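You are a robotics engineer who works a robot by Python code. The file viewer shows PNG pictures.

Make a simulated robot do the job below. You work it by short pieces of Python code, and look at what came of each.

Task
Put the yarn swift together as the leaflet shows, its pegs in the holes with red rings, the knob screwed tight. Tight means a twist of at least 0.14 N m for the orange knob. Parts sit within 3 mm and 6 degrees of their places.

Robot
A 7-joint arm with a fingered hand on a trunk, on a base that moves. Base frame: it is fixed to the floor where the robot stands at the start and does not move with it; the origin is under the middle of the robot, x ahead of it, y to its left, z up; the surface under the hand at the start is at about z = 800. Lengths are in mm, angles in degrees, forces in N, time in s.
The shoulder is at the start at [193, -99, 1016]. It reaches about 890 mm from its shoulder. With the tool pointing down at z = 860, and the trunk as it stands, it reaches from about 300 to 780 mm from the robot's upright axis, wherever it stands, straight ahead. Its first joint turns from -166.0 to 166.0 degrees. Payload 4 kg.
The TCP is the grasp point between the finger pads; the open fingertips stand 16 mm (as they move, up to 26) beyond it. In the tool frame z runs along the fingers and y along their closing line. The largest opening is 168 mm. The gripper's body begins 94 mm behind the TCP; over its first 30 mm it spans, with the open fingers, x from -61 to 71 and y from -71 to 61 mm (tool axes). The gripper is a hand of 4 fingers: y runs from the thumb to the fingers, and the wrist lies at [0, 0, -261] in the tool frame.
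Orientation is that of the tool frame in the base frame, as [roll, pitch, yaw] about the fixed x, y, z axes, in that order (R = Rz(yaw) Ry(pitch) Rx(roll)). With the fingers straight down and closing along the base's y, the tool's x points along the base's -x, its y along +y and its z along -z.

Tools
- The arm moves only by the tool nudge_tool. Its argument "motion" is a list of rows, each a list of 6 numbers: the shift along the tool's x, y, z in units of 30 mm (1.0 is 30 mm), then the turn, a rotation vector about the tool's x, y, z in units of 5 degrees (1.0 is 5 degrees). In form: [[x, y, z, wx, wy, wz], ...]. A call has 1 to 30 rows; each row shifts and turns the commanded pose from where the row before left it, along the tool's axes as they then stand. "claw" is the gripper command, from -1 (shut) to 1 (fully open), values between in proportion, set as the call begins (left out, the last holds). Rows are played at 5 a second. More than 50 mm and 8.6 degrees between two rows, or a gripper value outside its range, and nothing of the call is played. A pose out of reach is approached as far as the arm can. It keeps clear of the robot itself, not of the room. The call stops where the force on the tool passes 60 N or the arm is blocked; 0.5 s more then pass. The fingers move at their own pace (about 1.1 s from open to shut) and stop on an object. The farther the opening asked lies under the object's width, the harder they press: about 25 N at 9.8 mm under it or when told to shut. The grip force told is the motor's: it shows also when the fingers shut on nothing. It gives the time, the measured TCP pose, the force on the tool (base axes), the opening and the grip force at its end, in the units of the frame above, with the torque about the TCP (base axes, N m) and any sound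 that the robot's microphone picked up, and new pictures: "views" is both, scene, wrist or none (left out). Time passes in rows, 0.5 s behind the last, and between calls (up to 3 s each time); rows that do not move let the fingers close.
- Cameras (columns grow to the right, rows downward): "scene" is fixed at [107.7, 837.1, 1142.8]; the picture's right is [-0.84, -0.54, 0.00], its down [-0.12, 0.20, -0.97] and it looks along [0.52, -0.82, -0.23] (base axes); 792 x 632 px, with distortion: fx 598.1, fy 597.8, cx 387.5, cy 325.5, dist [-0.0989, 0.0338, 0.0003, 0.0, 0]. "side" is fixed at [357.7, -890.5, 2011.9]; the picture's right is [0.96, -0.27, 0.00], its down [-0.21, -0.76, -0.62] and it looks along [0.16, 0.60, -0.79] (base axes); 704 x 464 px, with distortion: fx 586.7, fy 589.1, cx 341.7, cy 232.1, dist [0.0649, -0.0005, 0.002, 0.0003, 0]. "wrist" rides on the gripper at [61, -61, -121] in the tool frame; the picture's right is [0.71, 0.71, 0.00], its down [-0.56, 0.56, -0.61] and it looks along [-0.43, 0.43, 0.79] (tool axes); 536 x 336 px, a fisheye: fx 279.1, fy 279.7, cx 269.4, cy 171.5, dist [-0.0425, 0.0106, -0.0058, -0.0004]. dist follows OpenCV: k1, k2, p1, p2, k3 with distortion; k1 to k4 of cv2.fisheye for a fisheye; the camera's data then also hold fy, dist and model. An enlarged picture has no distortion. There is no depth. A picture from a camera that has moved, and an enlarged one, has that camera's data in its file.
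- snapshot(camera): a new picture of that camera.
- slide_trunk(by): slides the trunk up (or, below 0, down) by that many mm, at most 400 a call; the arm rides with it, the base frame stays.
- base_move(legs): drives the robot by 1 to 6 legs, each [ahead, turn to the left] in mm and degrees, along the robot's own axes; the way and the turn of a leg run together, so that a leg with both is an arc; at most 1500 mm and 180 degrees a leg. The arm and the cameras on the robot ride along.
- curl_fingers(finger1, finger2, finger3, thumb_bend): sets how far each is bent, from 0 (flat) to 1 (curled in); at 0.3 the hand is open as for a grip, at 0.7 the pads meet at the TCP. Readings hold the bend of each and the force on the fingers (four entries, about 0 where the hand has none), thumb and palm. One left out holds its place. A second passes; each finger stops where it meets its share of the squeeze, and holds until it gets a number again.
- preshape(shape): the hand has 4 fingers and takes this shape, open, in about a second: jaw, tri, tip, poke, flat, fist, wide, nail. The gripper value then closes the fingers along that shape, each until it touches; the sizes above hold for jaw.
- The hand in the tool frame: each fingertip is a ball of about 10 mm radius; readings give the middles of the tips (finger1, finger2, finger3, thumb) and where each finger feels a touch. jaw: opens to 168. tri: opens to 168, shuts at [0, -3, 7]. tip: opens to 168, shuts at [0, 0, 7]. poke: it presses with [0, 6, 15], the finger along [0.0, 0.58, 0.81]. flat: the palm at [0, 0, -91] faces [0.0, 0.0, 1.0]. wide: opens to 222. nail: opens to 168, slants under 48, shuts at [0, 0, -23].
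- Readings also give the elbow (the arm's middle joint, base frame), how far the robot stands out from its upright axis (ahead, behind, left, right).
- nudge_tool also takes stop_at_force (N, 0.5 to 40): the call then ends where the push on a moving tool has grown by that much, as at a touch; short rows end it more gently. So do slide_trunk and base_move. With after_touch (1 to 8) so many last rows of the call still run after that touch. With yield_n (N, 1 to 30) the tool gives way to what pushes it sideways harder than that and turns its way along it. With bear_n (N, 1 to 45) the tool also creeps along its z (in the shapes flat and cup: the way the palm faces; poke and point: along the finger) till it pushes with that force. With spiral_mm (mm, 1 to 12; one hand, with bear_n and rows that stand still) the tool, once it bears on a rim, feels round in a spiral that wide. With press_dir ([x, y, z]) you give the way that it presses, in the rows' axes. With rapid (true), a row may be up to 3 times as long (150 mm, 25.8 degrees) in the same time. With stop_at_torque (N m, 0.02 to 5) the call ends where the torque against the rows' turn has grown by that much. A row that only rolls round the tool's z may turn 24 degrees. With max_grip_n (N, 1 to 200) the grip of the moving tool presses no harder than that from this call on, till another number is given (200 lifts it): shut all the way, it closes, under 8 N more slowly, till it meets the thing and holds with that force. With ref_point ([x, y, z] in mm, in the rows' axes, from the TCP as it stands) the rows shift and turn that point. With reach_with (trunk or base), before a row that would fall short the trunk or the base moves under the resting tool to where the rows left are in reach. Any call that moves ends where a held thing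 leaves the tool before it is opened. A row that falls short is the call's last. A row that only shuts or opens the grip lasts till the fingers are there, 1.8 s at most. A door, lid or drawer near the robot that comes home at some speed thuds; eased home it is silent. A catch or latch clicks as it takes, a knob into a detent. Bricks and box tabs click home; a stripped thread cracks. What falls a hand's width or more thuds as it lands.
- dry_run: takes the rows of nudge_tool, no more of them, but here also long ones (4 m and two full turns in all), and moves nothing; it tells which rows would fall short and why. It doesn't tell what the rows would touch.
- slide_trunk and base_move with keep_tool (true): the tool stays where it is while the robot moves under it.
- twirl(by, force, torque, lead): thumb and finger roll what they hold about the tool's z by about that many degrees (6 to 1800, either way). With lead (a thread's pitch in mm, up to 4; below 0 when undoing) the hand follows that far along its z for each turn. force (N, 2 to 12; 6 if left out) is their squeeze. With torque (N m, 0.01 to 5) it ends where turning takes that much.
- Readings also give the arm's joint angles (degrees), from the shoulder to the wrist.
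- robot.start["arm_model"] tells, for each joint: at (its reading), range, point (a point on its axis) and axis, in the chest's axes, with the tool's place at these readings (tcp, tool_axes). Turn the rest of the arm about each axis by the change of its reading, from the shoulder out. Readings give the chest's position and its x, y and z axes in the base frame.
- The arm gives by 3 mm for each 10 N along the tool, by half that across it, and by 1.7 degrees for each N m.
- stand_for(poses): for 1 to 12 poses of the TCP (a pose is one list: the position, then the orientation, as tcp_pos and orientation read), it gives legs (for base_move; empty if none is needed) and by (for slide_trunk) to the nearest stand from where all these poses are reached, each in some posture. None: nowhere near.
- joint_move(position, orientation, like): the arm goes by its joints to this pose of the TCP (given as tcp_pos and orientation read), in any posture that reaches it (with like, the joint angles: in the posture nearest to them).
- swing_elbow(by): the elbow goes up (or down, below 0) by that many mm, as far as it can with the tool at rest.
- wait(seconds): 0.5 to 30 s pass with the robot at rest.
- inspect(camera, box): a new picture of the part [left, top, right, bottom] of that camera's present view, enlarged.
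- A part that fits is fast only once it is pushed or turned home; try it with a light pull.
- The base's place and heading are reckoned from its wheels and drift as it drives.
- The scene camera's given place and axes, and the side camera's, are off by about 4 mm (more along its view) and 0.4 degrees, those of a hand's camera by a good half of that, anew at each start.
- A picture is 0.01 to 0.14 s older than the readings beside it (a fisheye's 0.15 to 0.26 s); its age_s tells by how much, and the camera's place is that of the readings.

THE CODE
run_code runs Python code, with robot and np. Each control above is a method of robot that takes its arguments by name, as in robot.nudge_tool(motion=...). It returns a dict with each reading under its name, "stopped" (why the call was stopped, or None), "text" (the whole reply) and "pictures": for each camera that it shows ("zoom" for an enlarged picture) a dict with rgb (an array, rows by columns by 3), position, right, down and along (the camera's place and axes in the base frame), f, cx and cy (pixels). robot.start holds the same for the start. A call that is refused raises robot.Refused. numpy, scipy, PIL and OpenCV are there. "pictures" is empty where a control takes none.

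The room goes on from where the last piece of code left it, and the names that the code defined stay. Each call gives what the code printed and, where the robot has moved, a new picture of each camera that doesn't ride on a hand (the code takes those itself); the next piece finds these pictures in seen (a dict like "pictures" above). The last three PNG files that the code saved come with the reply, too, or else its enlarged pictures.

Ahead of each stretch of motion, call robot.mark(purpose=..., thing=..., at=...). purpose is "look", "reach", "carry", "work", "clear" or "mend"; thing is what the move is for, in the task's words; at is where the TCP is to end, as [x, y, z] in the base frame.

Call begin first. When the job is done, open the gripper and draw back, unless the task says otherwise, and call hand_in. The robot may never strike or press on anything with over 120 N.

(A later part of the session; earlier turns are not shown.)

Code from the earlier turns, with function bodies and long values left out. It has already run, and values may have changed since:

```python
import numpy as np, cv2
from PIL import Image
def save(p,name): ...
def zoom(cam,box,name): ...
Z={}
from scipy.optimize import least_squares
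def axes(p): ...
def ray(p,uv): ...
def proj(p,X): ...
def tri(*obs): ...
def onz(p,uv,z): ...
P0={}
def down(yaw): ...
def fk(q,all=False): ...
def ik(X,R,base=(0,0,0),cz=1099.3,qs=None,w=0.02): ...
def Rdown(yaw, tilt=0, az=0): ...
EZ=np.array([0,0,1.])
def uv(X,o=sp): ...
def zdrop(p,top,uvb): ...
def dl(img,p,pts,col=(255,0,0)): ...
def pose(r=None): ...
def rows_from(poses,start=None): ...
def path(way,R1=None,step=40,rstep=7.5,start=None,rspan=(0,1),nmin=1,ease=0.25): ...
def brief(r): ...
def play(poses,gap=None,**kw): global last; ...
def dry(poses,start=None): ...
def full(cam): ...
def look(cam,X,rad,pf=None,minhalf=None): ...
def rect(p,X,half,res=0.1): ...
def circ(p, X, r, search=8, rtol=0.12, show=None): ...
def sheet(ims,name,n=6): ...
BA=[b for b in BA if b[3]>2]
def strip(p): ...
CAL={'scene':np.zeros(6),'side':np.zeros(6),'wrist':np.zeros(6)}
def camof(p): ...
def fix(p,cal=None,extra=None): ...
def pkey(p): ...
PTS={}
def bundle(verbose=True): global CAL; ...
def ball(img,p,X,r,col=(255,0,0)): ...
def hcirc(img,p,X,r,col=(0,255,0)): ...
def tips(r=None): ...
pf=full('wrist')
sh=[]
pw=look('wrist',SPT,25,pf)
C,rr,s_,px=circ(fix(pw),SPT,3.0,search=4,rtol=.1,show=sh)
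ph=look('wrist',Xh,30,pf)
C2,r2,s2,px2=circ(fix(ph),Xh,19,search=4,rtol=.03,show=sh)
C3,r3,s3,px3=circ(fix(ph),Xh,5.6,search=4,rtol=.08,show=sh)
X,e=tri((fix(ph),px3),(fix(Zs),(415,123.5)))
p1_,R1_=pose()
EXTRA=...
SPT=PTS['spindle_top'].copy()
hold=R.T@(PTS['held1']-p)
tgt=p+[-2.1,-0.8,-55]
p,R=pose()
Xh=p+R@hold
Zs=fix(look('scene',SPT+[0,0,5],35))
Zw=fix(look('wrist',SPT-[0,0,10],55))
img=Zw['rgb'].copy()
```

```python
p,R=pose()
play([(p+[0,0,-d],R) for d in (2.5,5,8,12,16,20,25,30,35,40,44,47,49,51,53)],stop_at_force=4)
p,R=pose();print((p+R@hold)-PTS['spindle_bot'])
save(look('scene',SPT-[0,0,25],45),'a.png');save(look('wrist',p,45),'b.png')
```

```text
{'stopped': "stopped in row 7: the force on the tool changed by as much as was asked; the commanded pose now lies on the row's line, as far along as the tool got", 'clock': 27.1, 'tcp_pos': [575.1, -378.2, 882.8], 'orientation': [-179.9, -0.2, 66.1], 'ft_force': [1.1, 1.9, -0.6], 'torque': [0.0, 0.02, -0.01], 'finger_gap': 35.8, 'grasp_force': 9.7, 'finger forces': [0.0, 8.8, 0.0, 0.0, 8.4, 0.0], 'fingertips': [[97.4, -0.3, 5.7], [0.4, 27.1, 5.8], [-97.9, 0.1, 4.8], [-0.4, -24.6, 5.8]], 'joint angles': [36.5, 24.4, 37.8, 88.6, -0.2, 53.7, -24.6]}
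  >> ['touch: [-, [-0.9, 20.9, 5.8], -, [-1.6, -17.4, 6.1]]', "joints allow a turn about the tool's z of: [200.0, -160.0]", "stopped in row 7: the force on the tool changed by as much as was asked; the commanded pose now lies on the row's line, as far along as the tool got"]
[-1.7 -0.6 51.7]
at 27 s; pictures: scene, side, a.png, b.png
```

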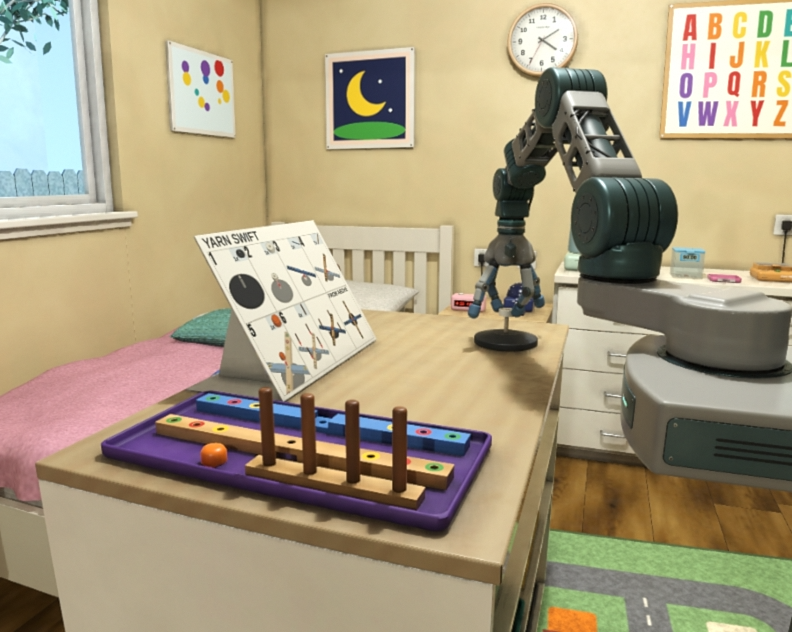

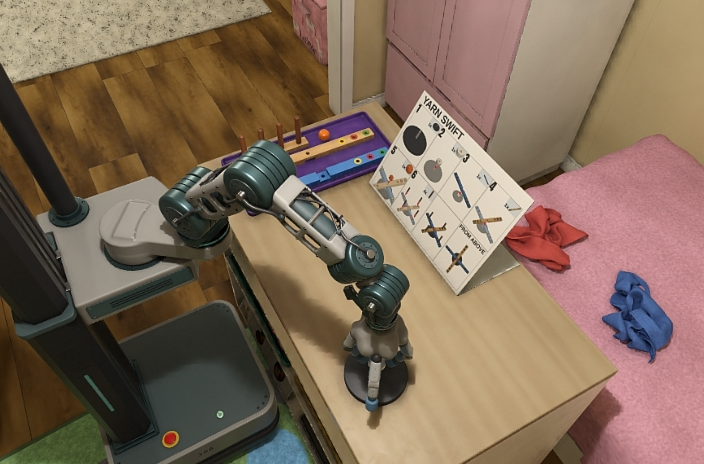

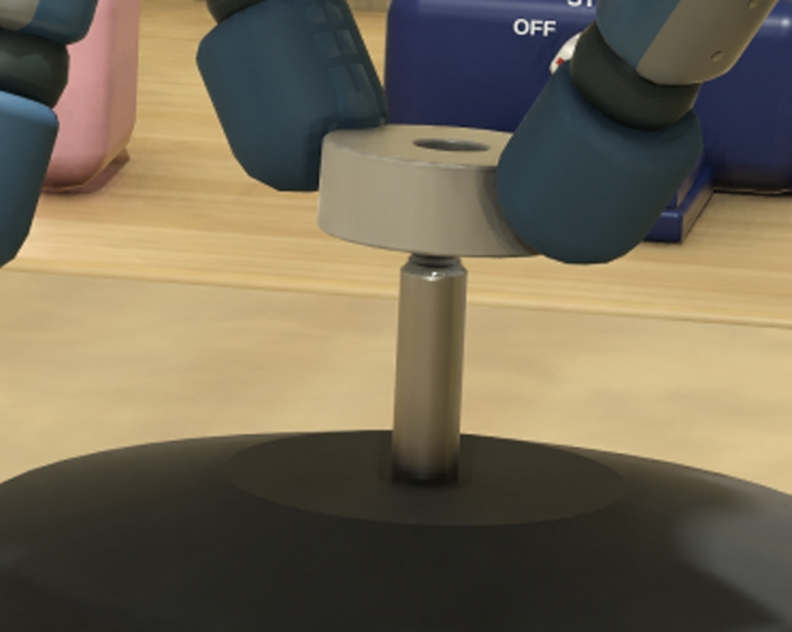

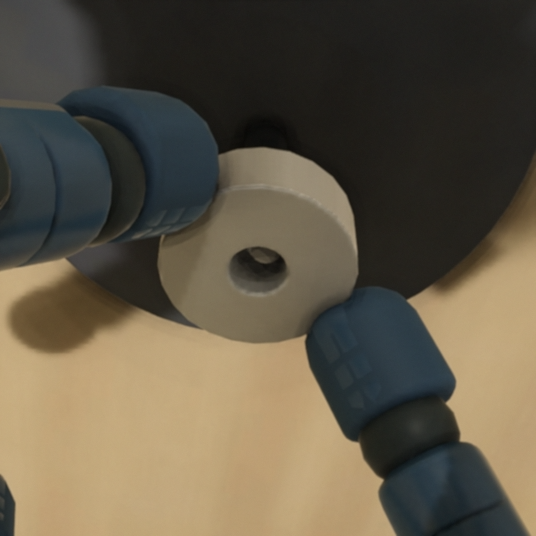

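```python
p,R=pose();Xh=p+R@hold;sh=[]
Zs=fix(look('scene',SPT,25));save(Zs,'a.png')
Zw=fix(look('wrist',Xh,15));save(Zw,'b.png')
print(circ(Zw,Xh,5.7,search=3,rtol=.08,show=sh)[:3],Xh)
print(proj(Zs,[SPT,SPT+[0,0,5.7],PTS['spindle_sh'],Xh]),proj(Zw,[SPT,Xh]))
print(robot.dry_run(motion=[[0]*6])['text'],tips())
```

```text
(array([ 575.4, -377.2,  879.3]), np.float64(5.404752480244026), np.float64(4.106785782903184)) [ 576.6 -379.2  879.3]
[[431.2 339.1]
 [433.  302.1]
 [426.8 430. ]
 [446.  302.5]] [[261.3 252.9]
 [237.  297.1]]
every row is in reach
fingertips at the last pose, as now bent (base frame): [[615.0, -290.0, 878.0], [601.0, -390.0, 877.0], [536.0, -470.0, 878.0], [554.0, -369.0, 877.0]] [[ 614.3 -289.   877.4]
 [ 600.  -388.8  877. ]
 [ 535.5 -467.7  877.7]
 [ 552.4 -368.6  877. ]]
at 27 s; pictures: scene, side, a.png, b.png
```

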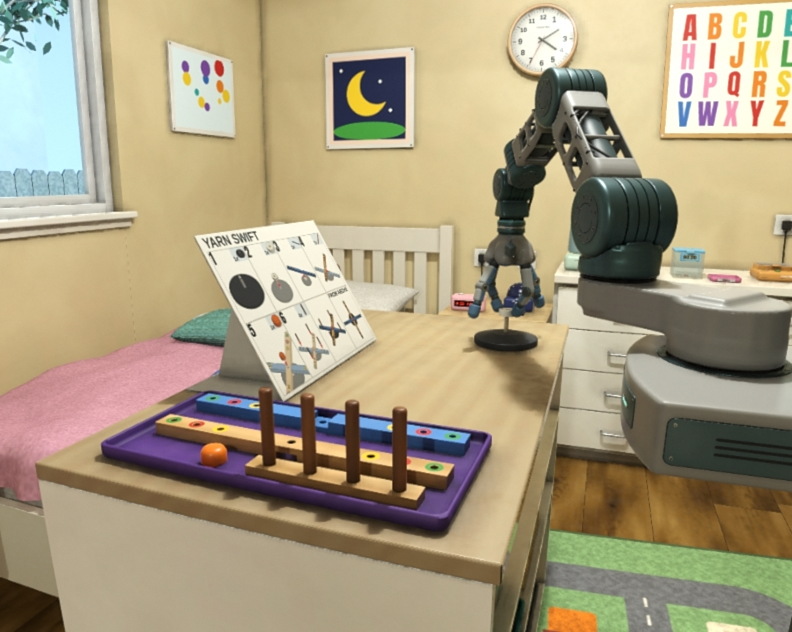

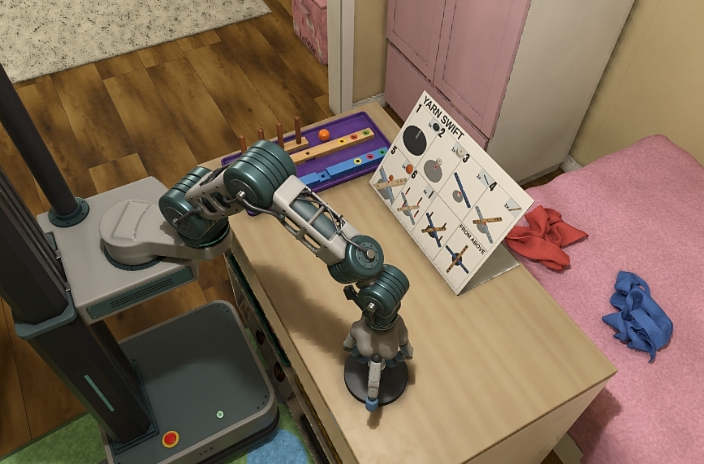

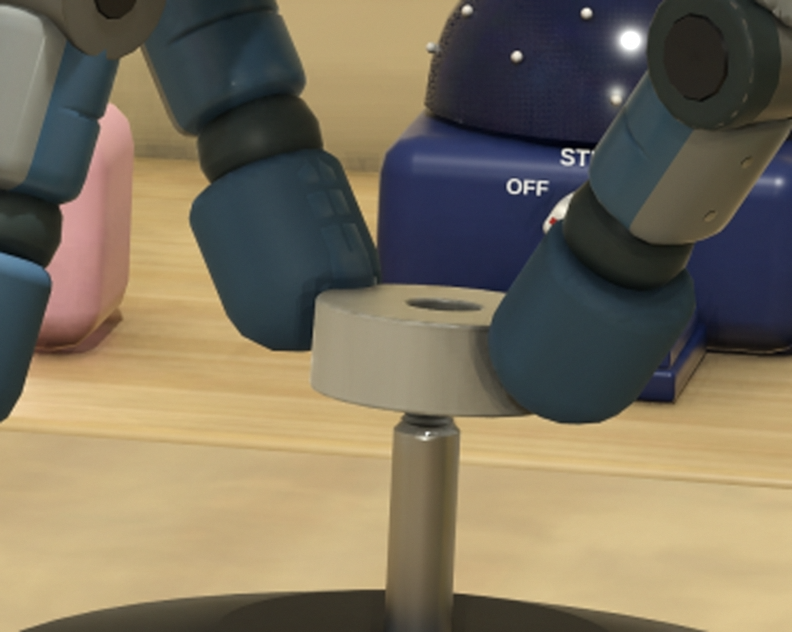

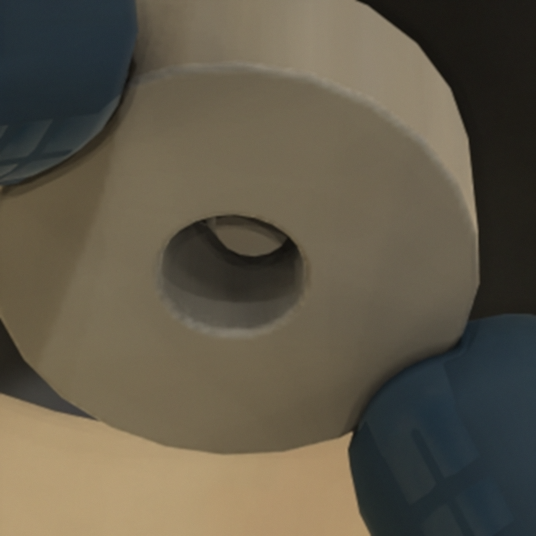

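```python
p,R=pose();o=np.array([0.7,2.2,0])
play([(p+o+[0,0,-d],R) for d in (0.5,2,4,6,8,11,15,20,25,30,34,36,38,40,42)],stop_at_force=4)
p,R=pose();print((p+R@hold)-PTS['spindle_bot'])
save(look('scene',SPT-[0,0,25],45),'a.png');save(look('wrist',p,35),'b.png')
```

```text
{'stopped': "stopped in row 7: the force on the tool changed by as much as was asked; the commanded pose now lies on the row's line, as far along as the tool got", 'clock': 29.0, 'tcp_pos': [578.1, -377.3, 879.1], 'orientation': [-179.9, -0.2, 66.0], 'ft_force': [0.2, 0.1, 0.3], 'torque': [-0.03, -0.01, -0.02], 'finger_gap': 35.1, 'grasp_force': 9.9, 'finger forces': [0.1, 8.6, 0.0, 0.0, 8.6, 0.1], 'fingertips': [[97.4, -0.3, 5.7], [-0.1, 26.2, 6.3], [-98.5, 0.4, 5.4], [0.0, -24.9, 5.7]], 'joint angles': [36.4, 24.3, 38.3, 88.6, -0.1, 53.2, -24.4]}
  >> ['touch: [-, [-0.8, 20.0, 5.8], -, [-0.4, -17.7, 6.0]]', "joints allow a turn about the tool's z of: [200.0, -160.0]", "stopped in row 7: the force on the tool changed by as much as was asked; the commanded pose now lies on the row's line, as far along as the tool got"]
[ 1.3  0.3 48. ]
at 29 s; pictures: scene, side, a.png, b.png
```

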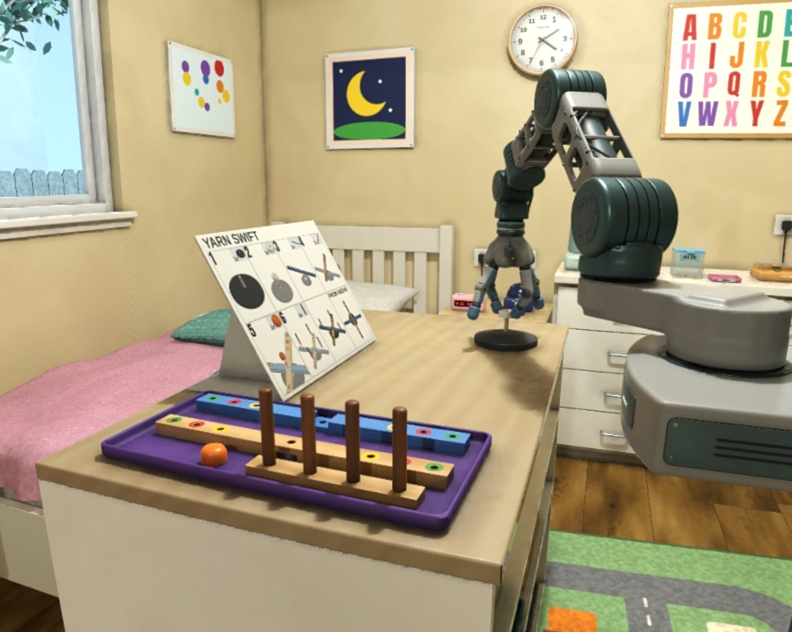

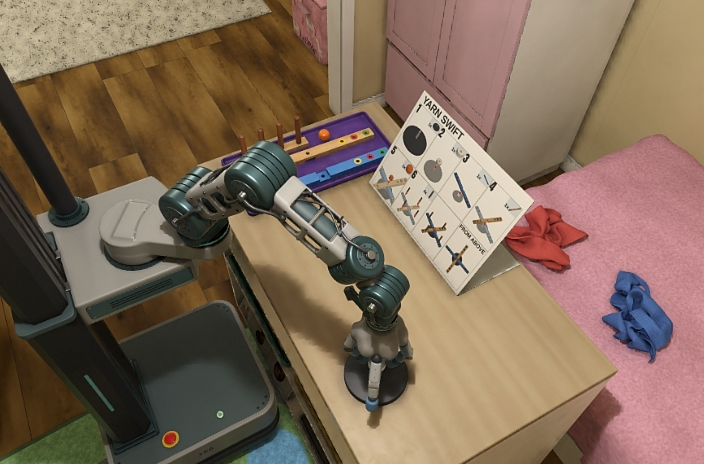

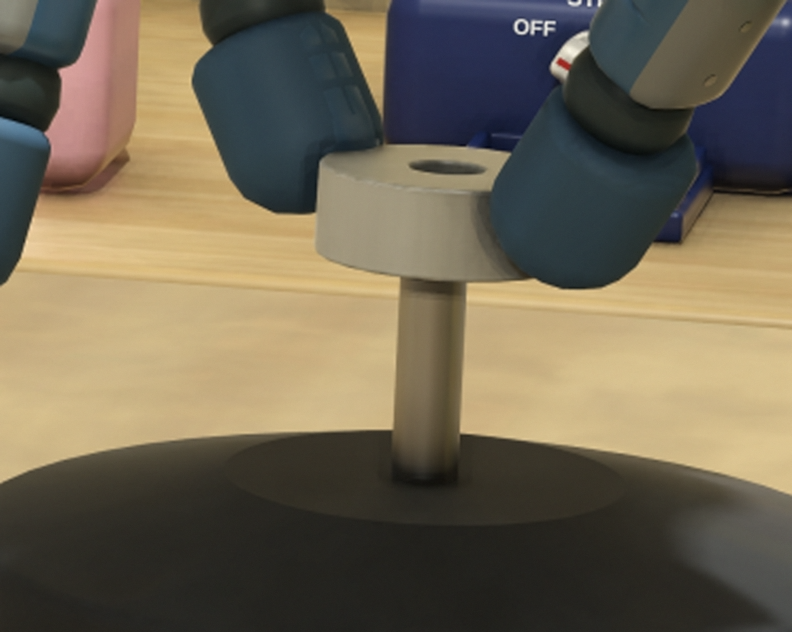

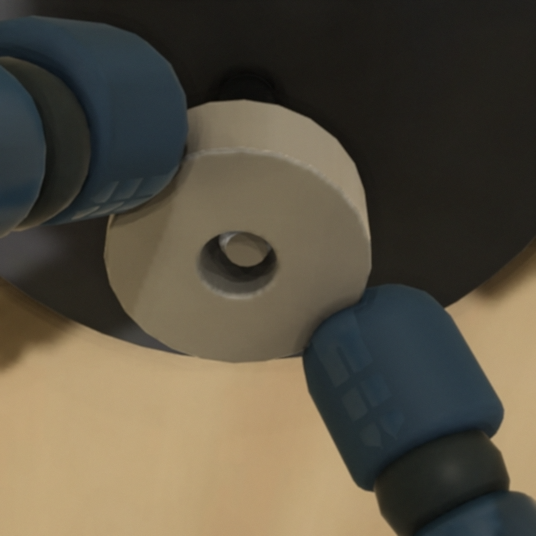

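```python
p,R=pose();d=np.array([np.cos(np.radians(21)),np.sin(np.radians(21)),0])
play([(p+d*s,R) for s in (0.7,1.3,1.5)]+[(p+d*1.5,R)]*12,bear_n=3)
p,R=pose();print((p+R@hold)-PTS['spindle_bot'])
save(look('scene',SPT-[0,0,25],45),'a.png');save(look('wrist',p,35),'b.png')
```

```text
{'stopped': None, 'clock': 32.2, 'tcp_pos': [577.8, -375.3, 876.0], 'orientation': [-179.9, -0.2, 66.0], 'ft_force': [-2.4, -0.5, 2.4], 'torque': [0.0, 0.01, 0.03], 'finger_gap': 35.1, 'grasp_force': 9.9, 'finger forces': [0.1, 8.8, 0.0, 0.1, 9.6, 0.0], 'fingertips': [[97.4, -0.3, 5.7], [-0.1, 26.2, 6.3], [-96.4, -0.4, 5.4], [0.0, -24.9, 5.7]], 'joint angles': [36.3, 24.2, 38.7, 88.5, 0.0, 52.9, -24.3]}
  >> ['mean force: [-0.98, -0.01, 2.61]', 'touch: [-, [-2.0, 19.5, 5.9], -, [-1.2, -17.4, 5.6]]', "joints allow a turn about the tool's z of: [200.0, -160.0]"]
[ 1.   2.3 44.9]
at 32 s; pictures: scene, side, a.png, b.png
```

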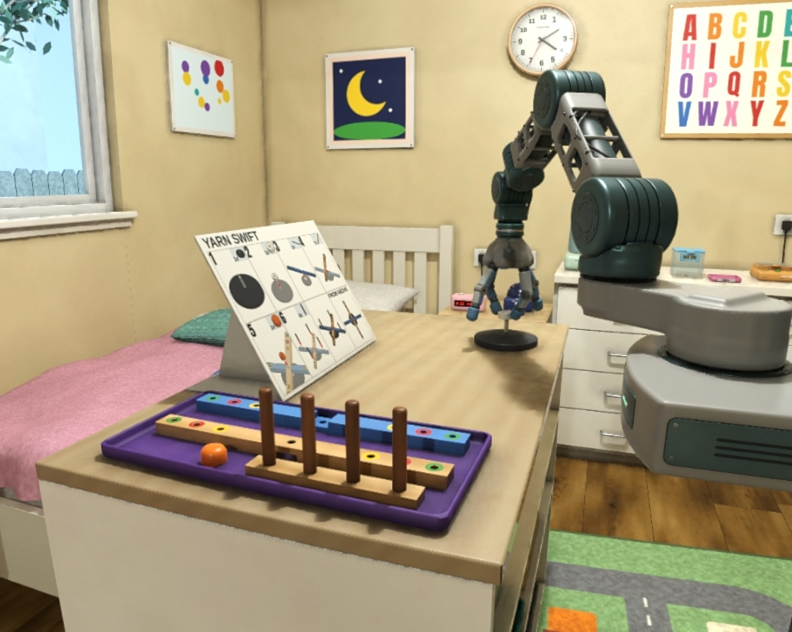

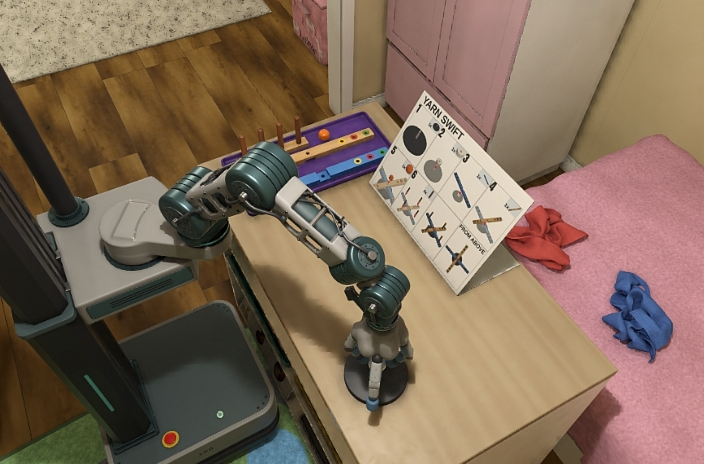

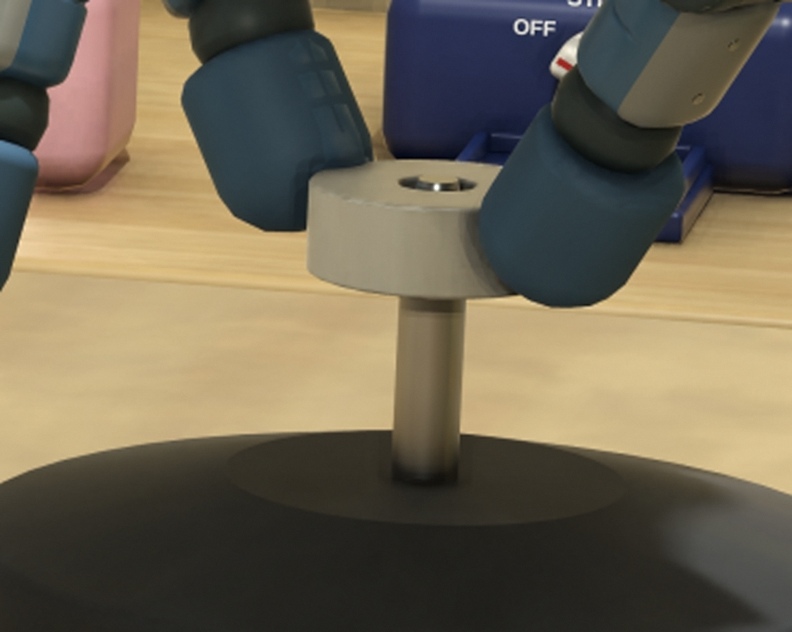

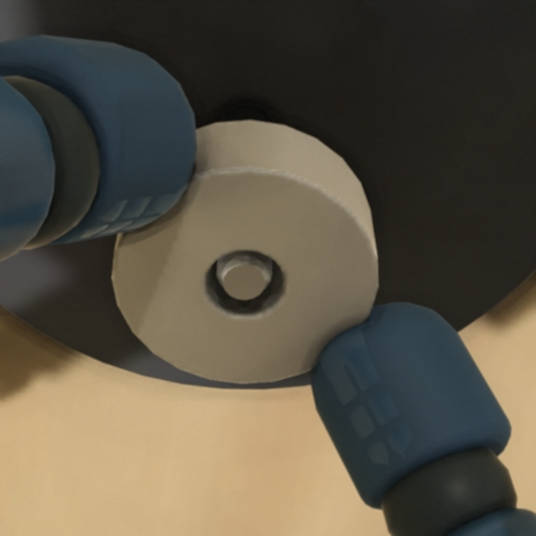

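```python
Zs=fix(look('scene',SPT-[0,0,10],25));img=Zs['rgb'].copy();hcirc(img,Zs,SPT-[0,0,0.3],19);hcirc(img,Zs,SPT-[0,0,14.3],19);Image.fromarray(img).save('a.png')
Zw=fix(look('wrist',SPT,12));save(Zw,'b.png')
```

```text
at 32 s; pictures: a.png, b.png
```

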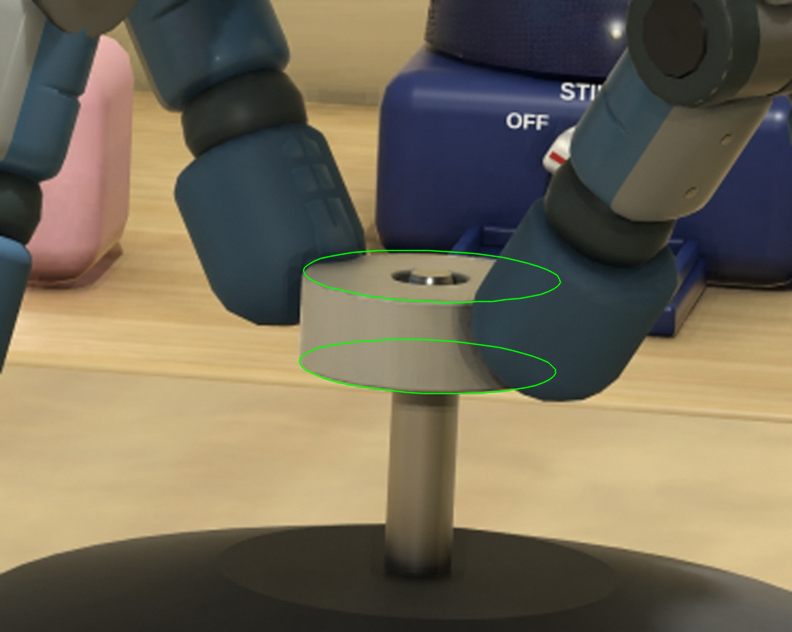

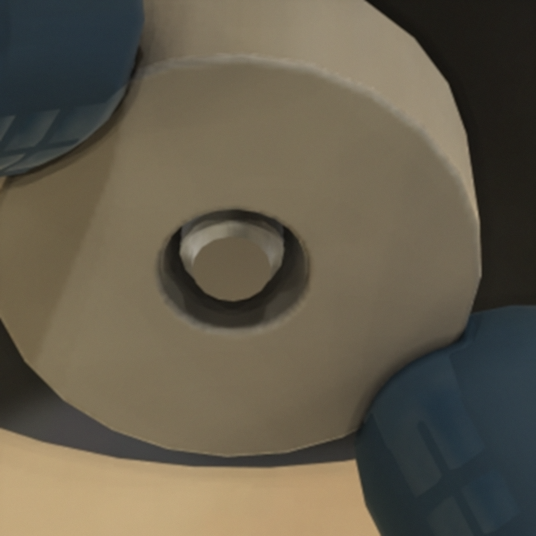

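```python
p,R=pose()
play([(p,R)]*3,bear_n=6,spiral_mm=1.5)
p,R=pose();print((p+R@hold)-PTS['spindle_bot'])
save(look('scene',SPT-[0,0,25],45),'a.png');save(look('wrist',p,35),'b.png')
```

```text
{'stopped': None, 'clock': 53.2, 'tcp_pos': [577.9, -375.3, 843.9], 'orientation': [-179.8, -0.3, 66.1], 'ft_force': [-0.4, 2.7, -0.7], 'torque': [0.03, -0.01, 0.0], 'finger_gap': 37.1, 'grasp_force': 9.9, 'finger forces': [0.1, 8.0, 0.0, 0.0, 9.5, 0.1], 'fingertips': [[97.4, -0.3, 5.7], [0.2, 25.4, 5.6], [-96.4, -0.4, 5.4], [0.0, -24.9, 5.7]], 'joint angles': [36.5, 24.1, 42.6, 88.9, -0.1, 48.7, -24.3]}
  >> ['mean force: [-0.68, 1.34, 3.08]', 'touch: [-, [-1.3, 18.4, 4.3], -, [-1.3, -18.5, 5.1]]', "joints allow a turn about the tool's z of: [200.0, -160.0]", 'the tool went since the first touch: [-0.1, 0.1, -0.4]']
[ 1.1  2.3 12.8]
at 53 s; pictures: scene, side, a.png, b.png
```

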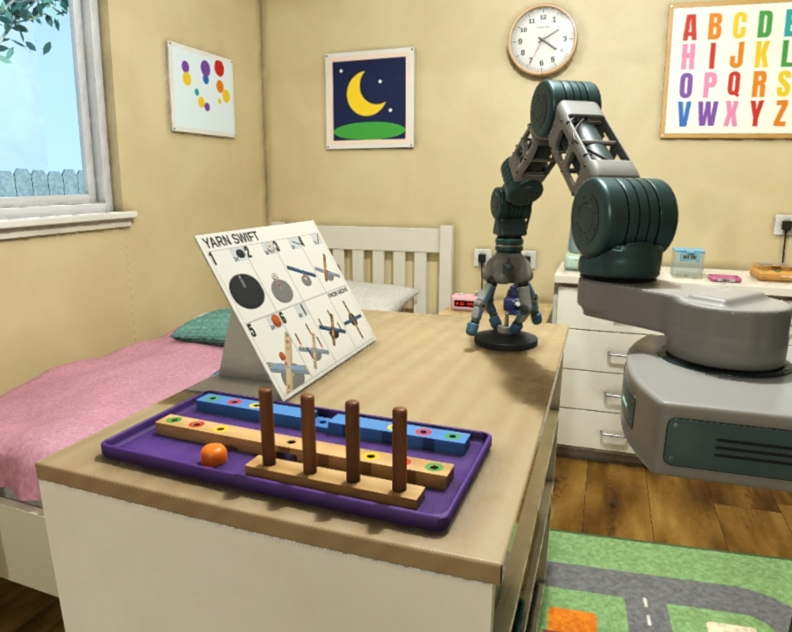

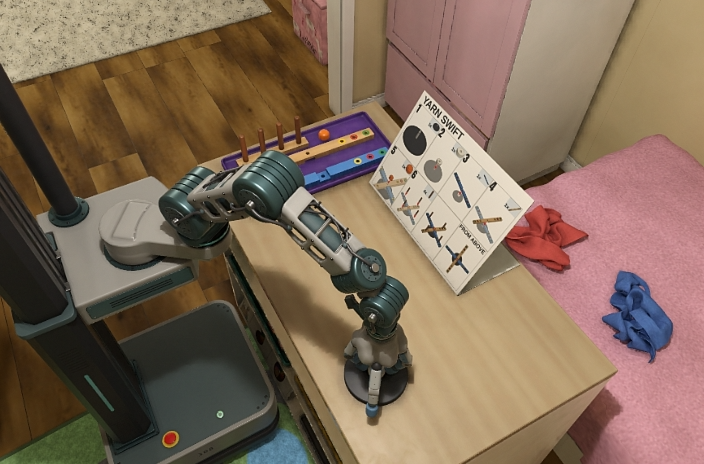

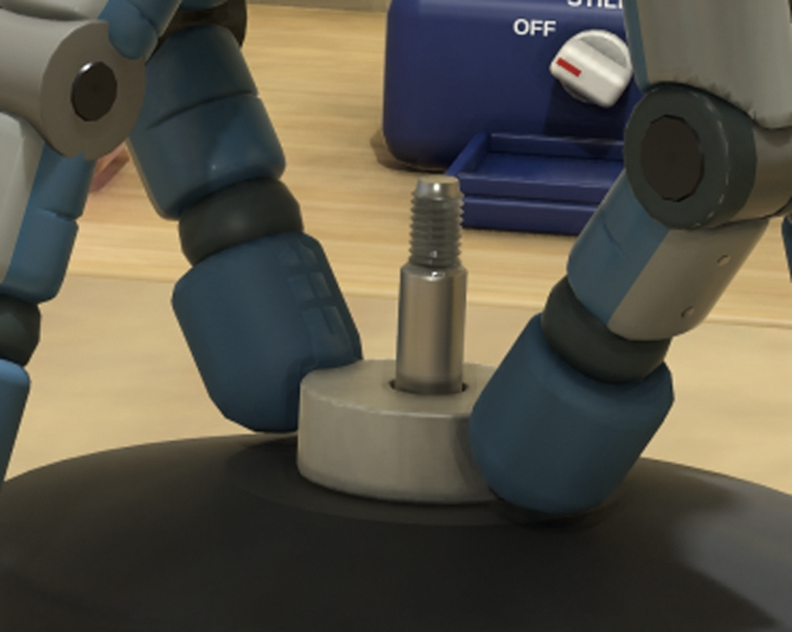

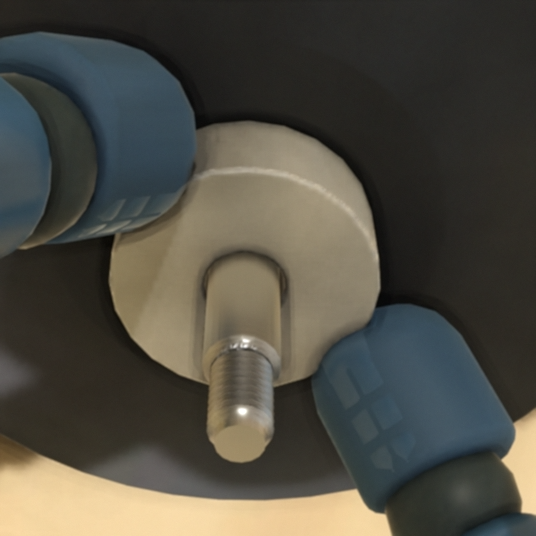

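```python
bc=(PTS['b_r_far']+PTS['b_r_near'])/2;bd=PTS['b_g_far']-PTS['b_g_near'];bd/=np.linalg.norm(bd);bn=np.cross(EZ,bd);print(bc,np.degrees(np.arctan2(bd[1],bd[0])))
wc=(PTS['w_g_far']+PTS['w_g_near'])/2;wd=PTS['w_g_far']-PTS['w_g_near'];wd/=np.linalg.norm(wd);print(wc,np.degrees(np.arctan2(wd[1],wd[0])))
for cam,n,cc in (('side','a.png',bc+bd*10-bn*25),('scene','b.png',bc-bd*200-bn*25)):
    q=fix(look(cam,cc,55));img=q['rgb'].copy()
    for off,z,col in ((-16,824,(255,255,0)),(-42,818,(255,0,0)),(-49,818,(0,255,0)),(-42,806,(0,255,255))):
        dl(img,q,[np.r_[(cc+bn*(25+off)+bd*s)[:2],z] for s in (-15,15)],col)
    Image.fromarray(img).save(n)
q=fix(Z['wr0']);img=cv2.resize(q['rgb'],None,fx=2,fy=2);q2=dict(q,f=q['f']*2,cx=q['cx']*2+.5,cy=q['cy']*2+.5)
for off,z,col in ((-16,824,(255,255,0)),(-42,818,(255,0,0)),(-49,818,(0,255,0))):
    dl(img,q2,[np.r_[(bc+bn*off+bd*s)[:2],z] for s in (-150,-100)],col)
Image.fromarray(img[150:750,200:750]).save('c.png')
```

```text
[612.3 221.2 824.5] 11.350564468110262
[590.2 311.7 824.4] 11.388061701550278
at 53 s; pictures: a.png, b.png, c.png
```

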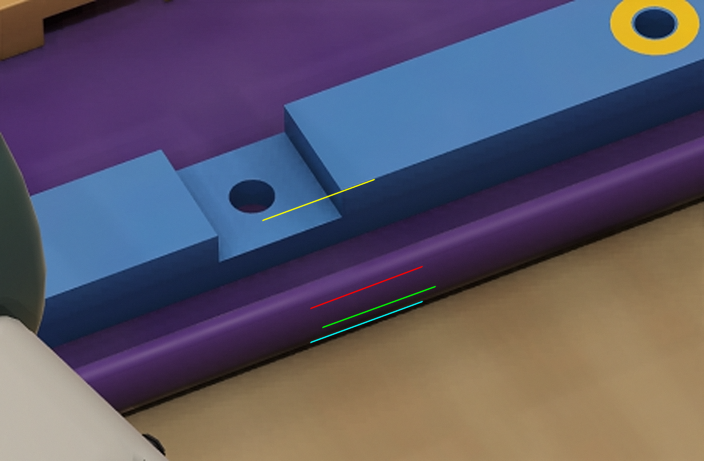

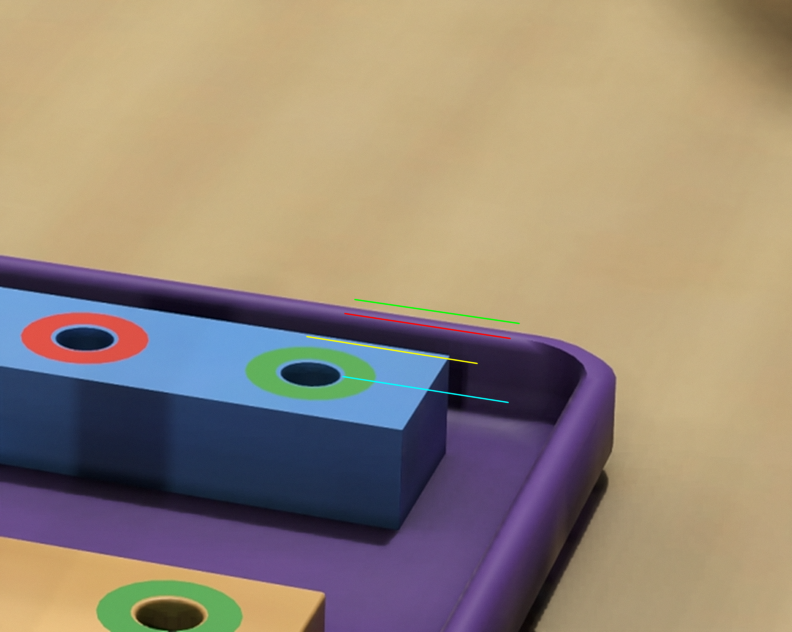

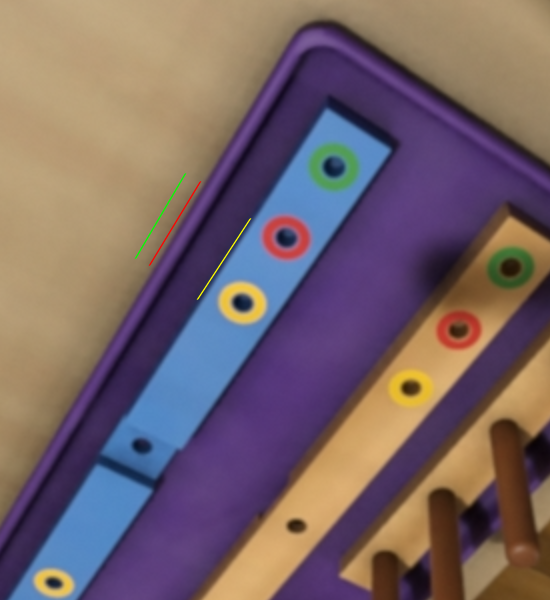

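```python
p,R=pose()
robot.mark(purpose='clear',thing='white spacer',at=[float(p[0]),float(p[1]),900])
last=robot.preshape(shape='jaw');brief(last)
p,R=pose();Rb=Rdown(56.35)
app=np.r_[(bc+bn*1.5)[:2],872]
pp=path([p+[0,2,55],[580,-300,935],[585,-50,940],[603,170,915],app],Rb,step=47,ease=.2);print(len(pp))
robot.mark(purpose='reach',thing='blue arm',at=[float(x) for x in np.r_[(bc+bn*11)[:2],827]])
play(pp,gap=64,max_grip_n=200,views='wrist');save(last['pictures']['wrist'],'a.png')
print(tips())
save(look('scene',bc+[0,0,30],90),'b.png');save(look('side',SPT,80),'c.png')
```

```text
{'stopped': None, 'clock': 54.1, 'tcp_pos': [577.9, -378.7, 844.5], 'orientation': [-179.9, -0.2, 66.0], 'ft_force': [0.1, 0.3, -0.1], 'torque': [0.0, 0.02, 0.0], 'finger_gap': 166.6, 'grasp_force': 0.1, 'finger forces': [0.0, 0.1, 0.0, 0.0, 0.1, 0.0], 'fingertips': [[93.3, -0.2, 7.1], [-0.1, 88.4, 7.4], [-94.2, -0.3, 6.0], [0.3, -91.4, 7.8]], 'joint angles': [36.6, 24.1, 42.6, 88.8, -0.1, 48.6, -24.3]}
19
{'stopped': None, 'clock': 58.4, 'tcp_pos': [611.0, 224.0, 868.0], 'orientation': [179.9, 0.2, 56.7], 'ft_force': [-0.5, 1.0, 0.2], 'torque': [-0.01, -0.01, 0.04], 'finger_gap': 63.4, 'grasp_force': 0.1, 'finger forces': [0.1, 0.0, 0.0, 0.1, 0.0, 0.1], 'fingertips': [[41.0, -0.1, 7.1], [0.4, 41.0, 7.1], [-41.5, -0.7, 6.8], [-0.4, -41.2, 6.6]], 'joint angles': [-22.5, 17.0, 25.3, 113.7, 0.1, 41.2, 51.0]}
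  >> ["joints allow a turn about the tool's z of: [130.0, -240.0]"]
[[633.4 258.3 860.8]
 [645.5 201.8 861. ]
 [587.6 189.7 861.3]
 [576.3 246.3 861.3]]
at 58 s; pictures: scene, side, a.png, b.png, c.png
```

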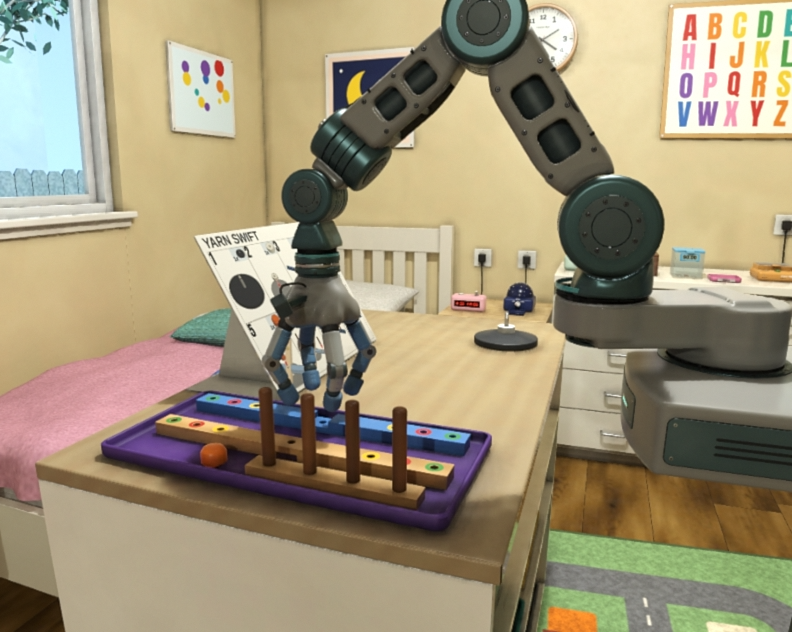

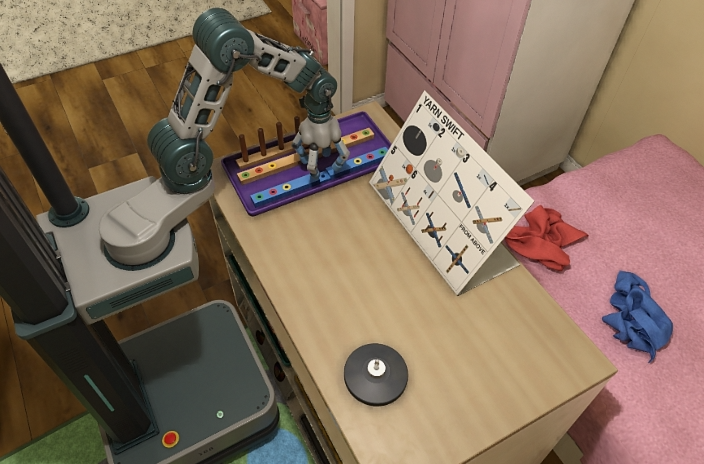

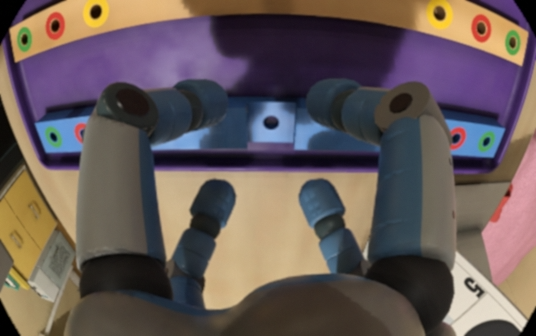

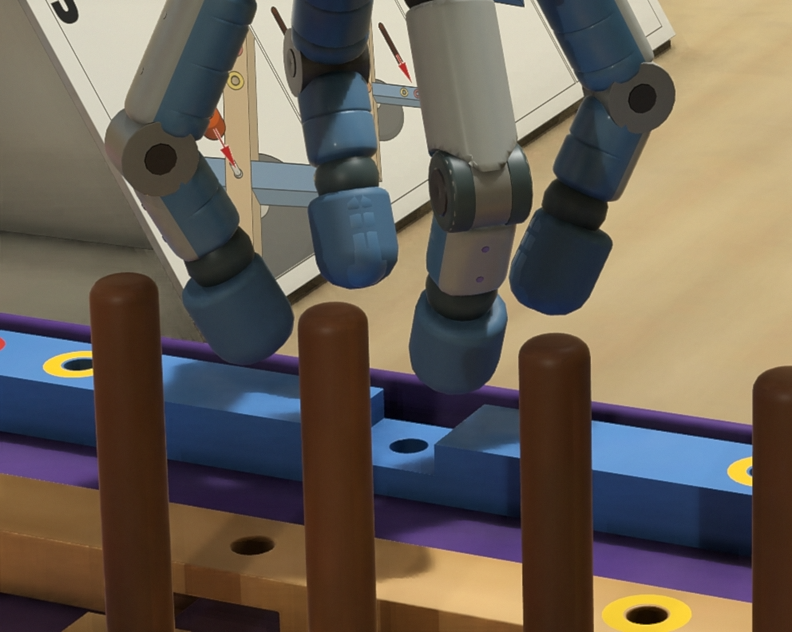

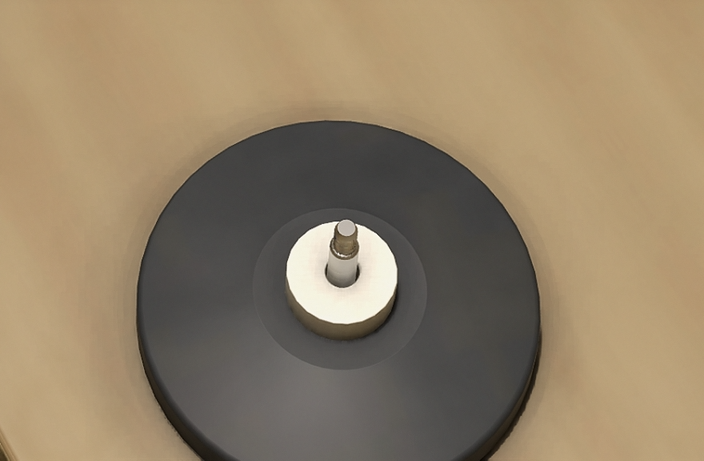

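```python
import inspect as _i
sh=[];pf=full('wrist')
PTS['b_c']=np.r_[bc[:2],815.0]
for k in ['w_g_far','w_r_far','w_y_far','w_y_near','w_g_near','b_g_far','b_r_far','b_g_near','b_c']:
    p=look('wrist',PTS[k],30,pf);C,rr,s_,px=circ(fix(p),PTS[k],5.6 if k=='b_c' else 10.85,search=5,rtol=.05,show=sh);print(k,C-PTS[k],round(rr,2),round(s_,2))
    BA.append((k,strip(p),px,s_))
k='b_c';p=look('scene',PTS[k],30);C,rr,s_,px=circ(fix(p),PTS[k],5.6,search=4,rtol=.05,show=sh);BA.append((k,strip(p),px,s_));print(C,rr)
sheet(sh,'a.png',10)
def bundle(verbose=True):
    global CAL,PE
    names=sorted({b[0] for b in BA});keys=sorted({pkey(b[1]) for b in BA if camof(b[1])=='wrist'})
    def un(x):
        cal={'scene':x[:6],'side':x[6:12],'wrist':x[12:18]};e={k:x[18+6*i:24+6*i] for i,k in enumerate(keys)};o=18+6*len(keys)
        return cal,e,{n:x[o+3*i:o+3*i+3] for i,n in enumerate(names)}
    def f(x,rep=False):
        cal,e,P=un(x);res=[]
        for k,p,px,s_ in BA:
            cam=camof(p);q=fix(p,cal,e[pkey(p)] if cam=='wrist' else None)
            dist=np.linalg.norm(P[k]-q['position']);d=(proj(q,P[k])-px)*dist/q['f']
            if rep and np.abs(d).max()>.3: print(k,cam,np.round(d,2).tolist())
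            res+=list(d/(0.15 if s_>3.3 else 0.4))
        for c in ('scene','side'): res+=list(cal[c]/[3,3,5,.3,.3,.3])
        res+=list(cal['wrist']/[2,2,3,.25,.25,.25])
        for k in keys: res+=list(e[k]/[.8,.8,.8,.1,.1,.1])
        ring=[n for n in names if n[:2] in('w_','b_') and n[2] in 'gry']
        zm=np.mean([P[n][2] for n in ring]);res+=[(P[n][2]-zm)/.1 for n in ring]
        res+=list((P['spindle_top']-P['spindle_bot'])[:2]/.2)
        for n in names: res+=list((P[n]-P0[n])/50)
        for fn in EXTRA: res+=list(fn(P,e) if len(_i.signature(fn).parameters)==2 else fn(P))
        return np.array(res)
    x0=np.r_[CAL['scene'],CAL['side'],CAL['wrist'],np.zeros(6*len(keys)),np.concatenate([PTS.get(n,P0[n]) for n in names])]
    s=least_squares(f,x0,loss='soft_l1',f_scale=2);CAL,PE,P=un(s.x);PTS.update(P)
    cov=np.linalg.inv(s.jac.T@s.jac);sd=un(np.sqrt(np.diag(cov)))
    if verbose:
        f(s.x,True)
        print('cost',round(s.cost,1),{k:np.round(v,2).tolist() for k,v in CAL.items()},'sd wrist',np.round(sd[0]['wrist'],2).tolist())
        for k in keys: print([float(a) for a in k],np.round(PE[k],2).tolist())
        for n in names: print(n,P[n],end='; ')
    return s
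kh=pkey(ph)
EXTRA[1]=lambda P,e:[((R1_.T@(P['held1']-p1_-e[kh][:3]))[1]-1.4)/.6]
s=bundle()
bc=(PTS['b_r_far']+PTS['b_r_near'])/2
q=look('wrist',bc-bn*20,45,pf);q=fix(q,extra=PE[pkey(q)]);img=q['rgb'].copy()
for off,z,col in ((-16,824,(255,255,0)),(-34,818,(255,0,0)),(-41,818,(0,255,0))):
    dl(img,q,[np.r_[(bc+bn*off+bd*s)[:2],z] for s in (-25,25)],col)
Image.fromarray(img).save('b.png')
```

```text
w_g_far [5.7 2.1 0. ] 11.05 4.89
w_r_far [4.8 1.8 0. ] 11.06 4.92
w_y_far [4.  1.5 0. ] 11.12 3.92
w_y_near [0.3 0.4 0. ] 11.08 4.08
w_g_near [-0.6  0.1  0. ] 10.95 4.32
b_g_far [6.4 0.3 0. ] 11.11 4.96
b_r_far [5.5 0.3 0. ] 11.04 4.58
b_g_near [-0.2 -0.9  0. ] 11.01 4.95
b_c [ 2.6 -0.3  0. ] 5.72 7.47
[612.4 220.9 815. ] 5.561189863494944
cost 16.9 {'scene': [0.39, 0.18, 0.58, -0.12, 0.22, 0.11], 'side': [0.39, 0.62, -0.42, 0.03, -0.13, -0.12], 'wrist': [1.31, -1.86, -0.06, -0.1, -0.25, 0.13]} sd wrist [0.6, 0.83, 0.95, 0.08, 0.09, 0.09]
[335.7, 135.3, 1260.8] [-0.54, -0.31, 0.08, -0.0, -0.01, 0.04]
[548.9, -297.2, 1073.5] [-0.03, 0.57, -0.67, 0.09, -0.05, -0.01]
[593.3, 309.1, 990.0] [-0.85, -0.36, -1.5, 0.02, 0.05, -0.05]
[632.2, 437.1, 943.6] [0.71, 0.28, 0.51, -0.0, -0.04, 0.03]
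[670.7, 456.7, 991.8] [0.69, -0.08, 1.81, -0.04, -0.02, 0.02]
b_c [613.2 220.8 815. ]; b_g_far [799.5 257.9 824.4]; b_g_near [426.9 183.9 824.4]; b_r_far [760.3 250.1 824.4]; b_r_near [466.1 191.7 824.4]; held1 [ 580.3 -377.   947.2]; spacer [780.8 417.2 819.8]; spindle_bot [ 578.4 -378.5  827.3]; spindle_sh [ 578.4 -378.3  859.3]; spindle_top [ 578.4 -378.3  873.3]; w_c [591.4 311.2 823.9]; w_g_far [777.6 348.5 824.4]; w_g_near [405.  274.1 824.4]; w_r_far [738.3 340.6 824.4]; w_y_far [699.1 332.8 824.4]; w_y_near [483.5 289.7 824.4];
at 58 s; pictures: a.png, b.png
```

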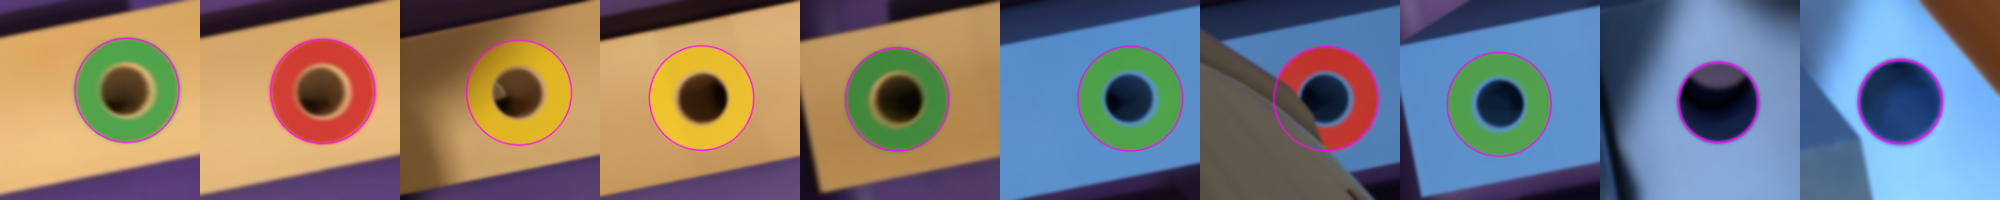

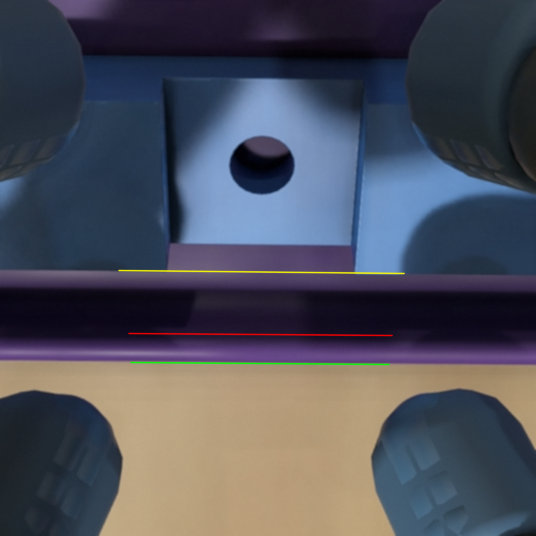

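```python
p,R=pose();e=PE[pkey(pf)][:3]   # true = reading + e
def atb(lat,z): return np.r_[(bc+bn*lat)[:2],z]-e
play(path([atb(1,843)],Rb,step=20))
off=pose()[0]-atb(1,843);print('off',off)
pp=[(atb(l,z)+off,pose()[1]) for l,z in [(1,840),(1.3,837.5),(3,835.8),(5,834.3),(7,832),(9,829.7),(10.5,828),(11.5,827)]]
play(pp,stop_at_force=6,views='wrist');save(last['pictures']['wrist'],'a.png')
print(tips())
save(look('side',bc,70),'b.png');save(look('wrist',bc,55),'c.png')
```

```text
{'stopped': None, 'clock': 59.2, 'tcp_pos': [614.3, 221.4, 843.2], 'orientation': [-179.9, 0.2, 56.1], 'ft_force': [-0.2, -1.1, -0.3], 'torque': [-0.01, 0.04, 0.02], 'finger_gap': 63.4, 'grasp_force': 0.1, 'finger forces': [0.0, 0.0, 0.0, 0.0, 0.0, 0.0], 'fingertips': [[41.0, -0.1, 7.1], [0.4, 41.0, 7.1], [-41.5, -0.7, 6.8], [-0.4, -41.2, 6.6]], 'joint angles': [-22.1, 17.0, 29.2, 113.4, 0.1, 37.6, 51.2]}
  >> ["joints allow a turn about the tool's z of: [130.0, -240.0]"]
off [ 0.4 -0.8 -1.3]
{'stopped': None, 'clock': 61.3, 'tcp_pos': [610.8, 230.7, 829.7], 'orientation': [-180.0, 0.3, 56.1], 'ft_force': [0.7, -1.4, 0.6], 'torque': [0.0, 0.02, 0.05], 'finger_gap': 63.5, 'grasp_force': 0.2, 'finger forces': [0.0, 0.4, 0.4, 0.1, 0.0, 0.1], 'fingertips': [[41.0, -0.1, 7.1], [0.5, 42.4, 7.0], [-41.6, 0.1, 7.1], [-0.4, -41.2, 6.6]], 'joint angles': [-23.0, 16.7, 31.8, 113.2, 0.1, 35.3, 52.4]}
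  >> ['touch: [-, [5.3, 35.0, 7.1], [-36.0, -5.9, 6.9], -]', "joints allow a turn about the tool's z of: [130.0, -240.0]"]
[[633.6 264.8 822.4]
 [646.3 207.4 822.7]
 [587.7 196.1 822.8]
 [576.4 253.3 823.1]]
at 61 s; pictures: scene, side, a.png, b.png, c.png
```

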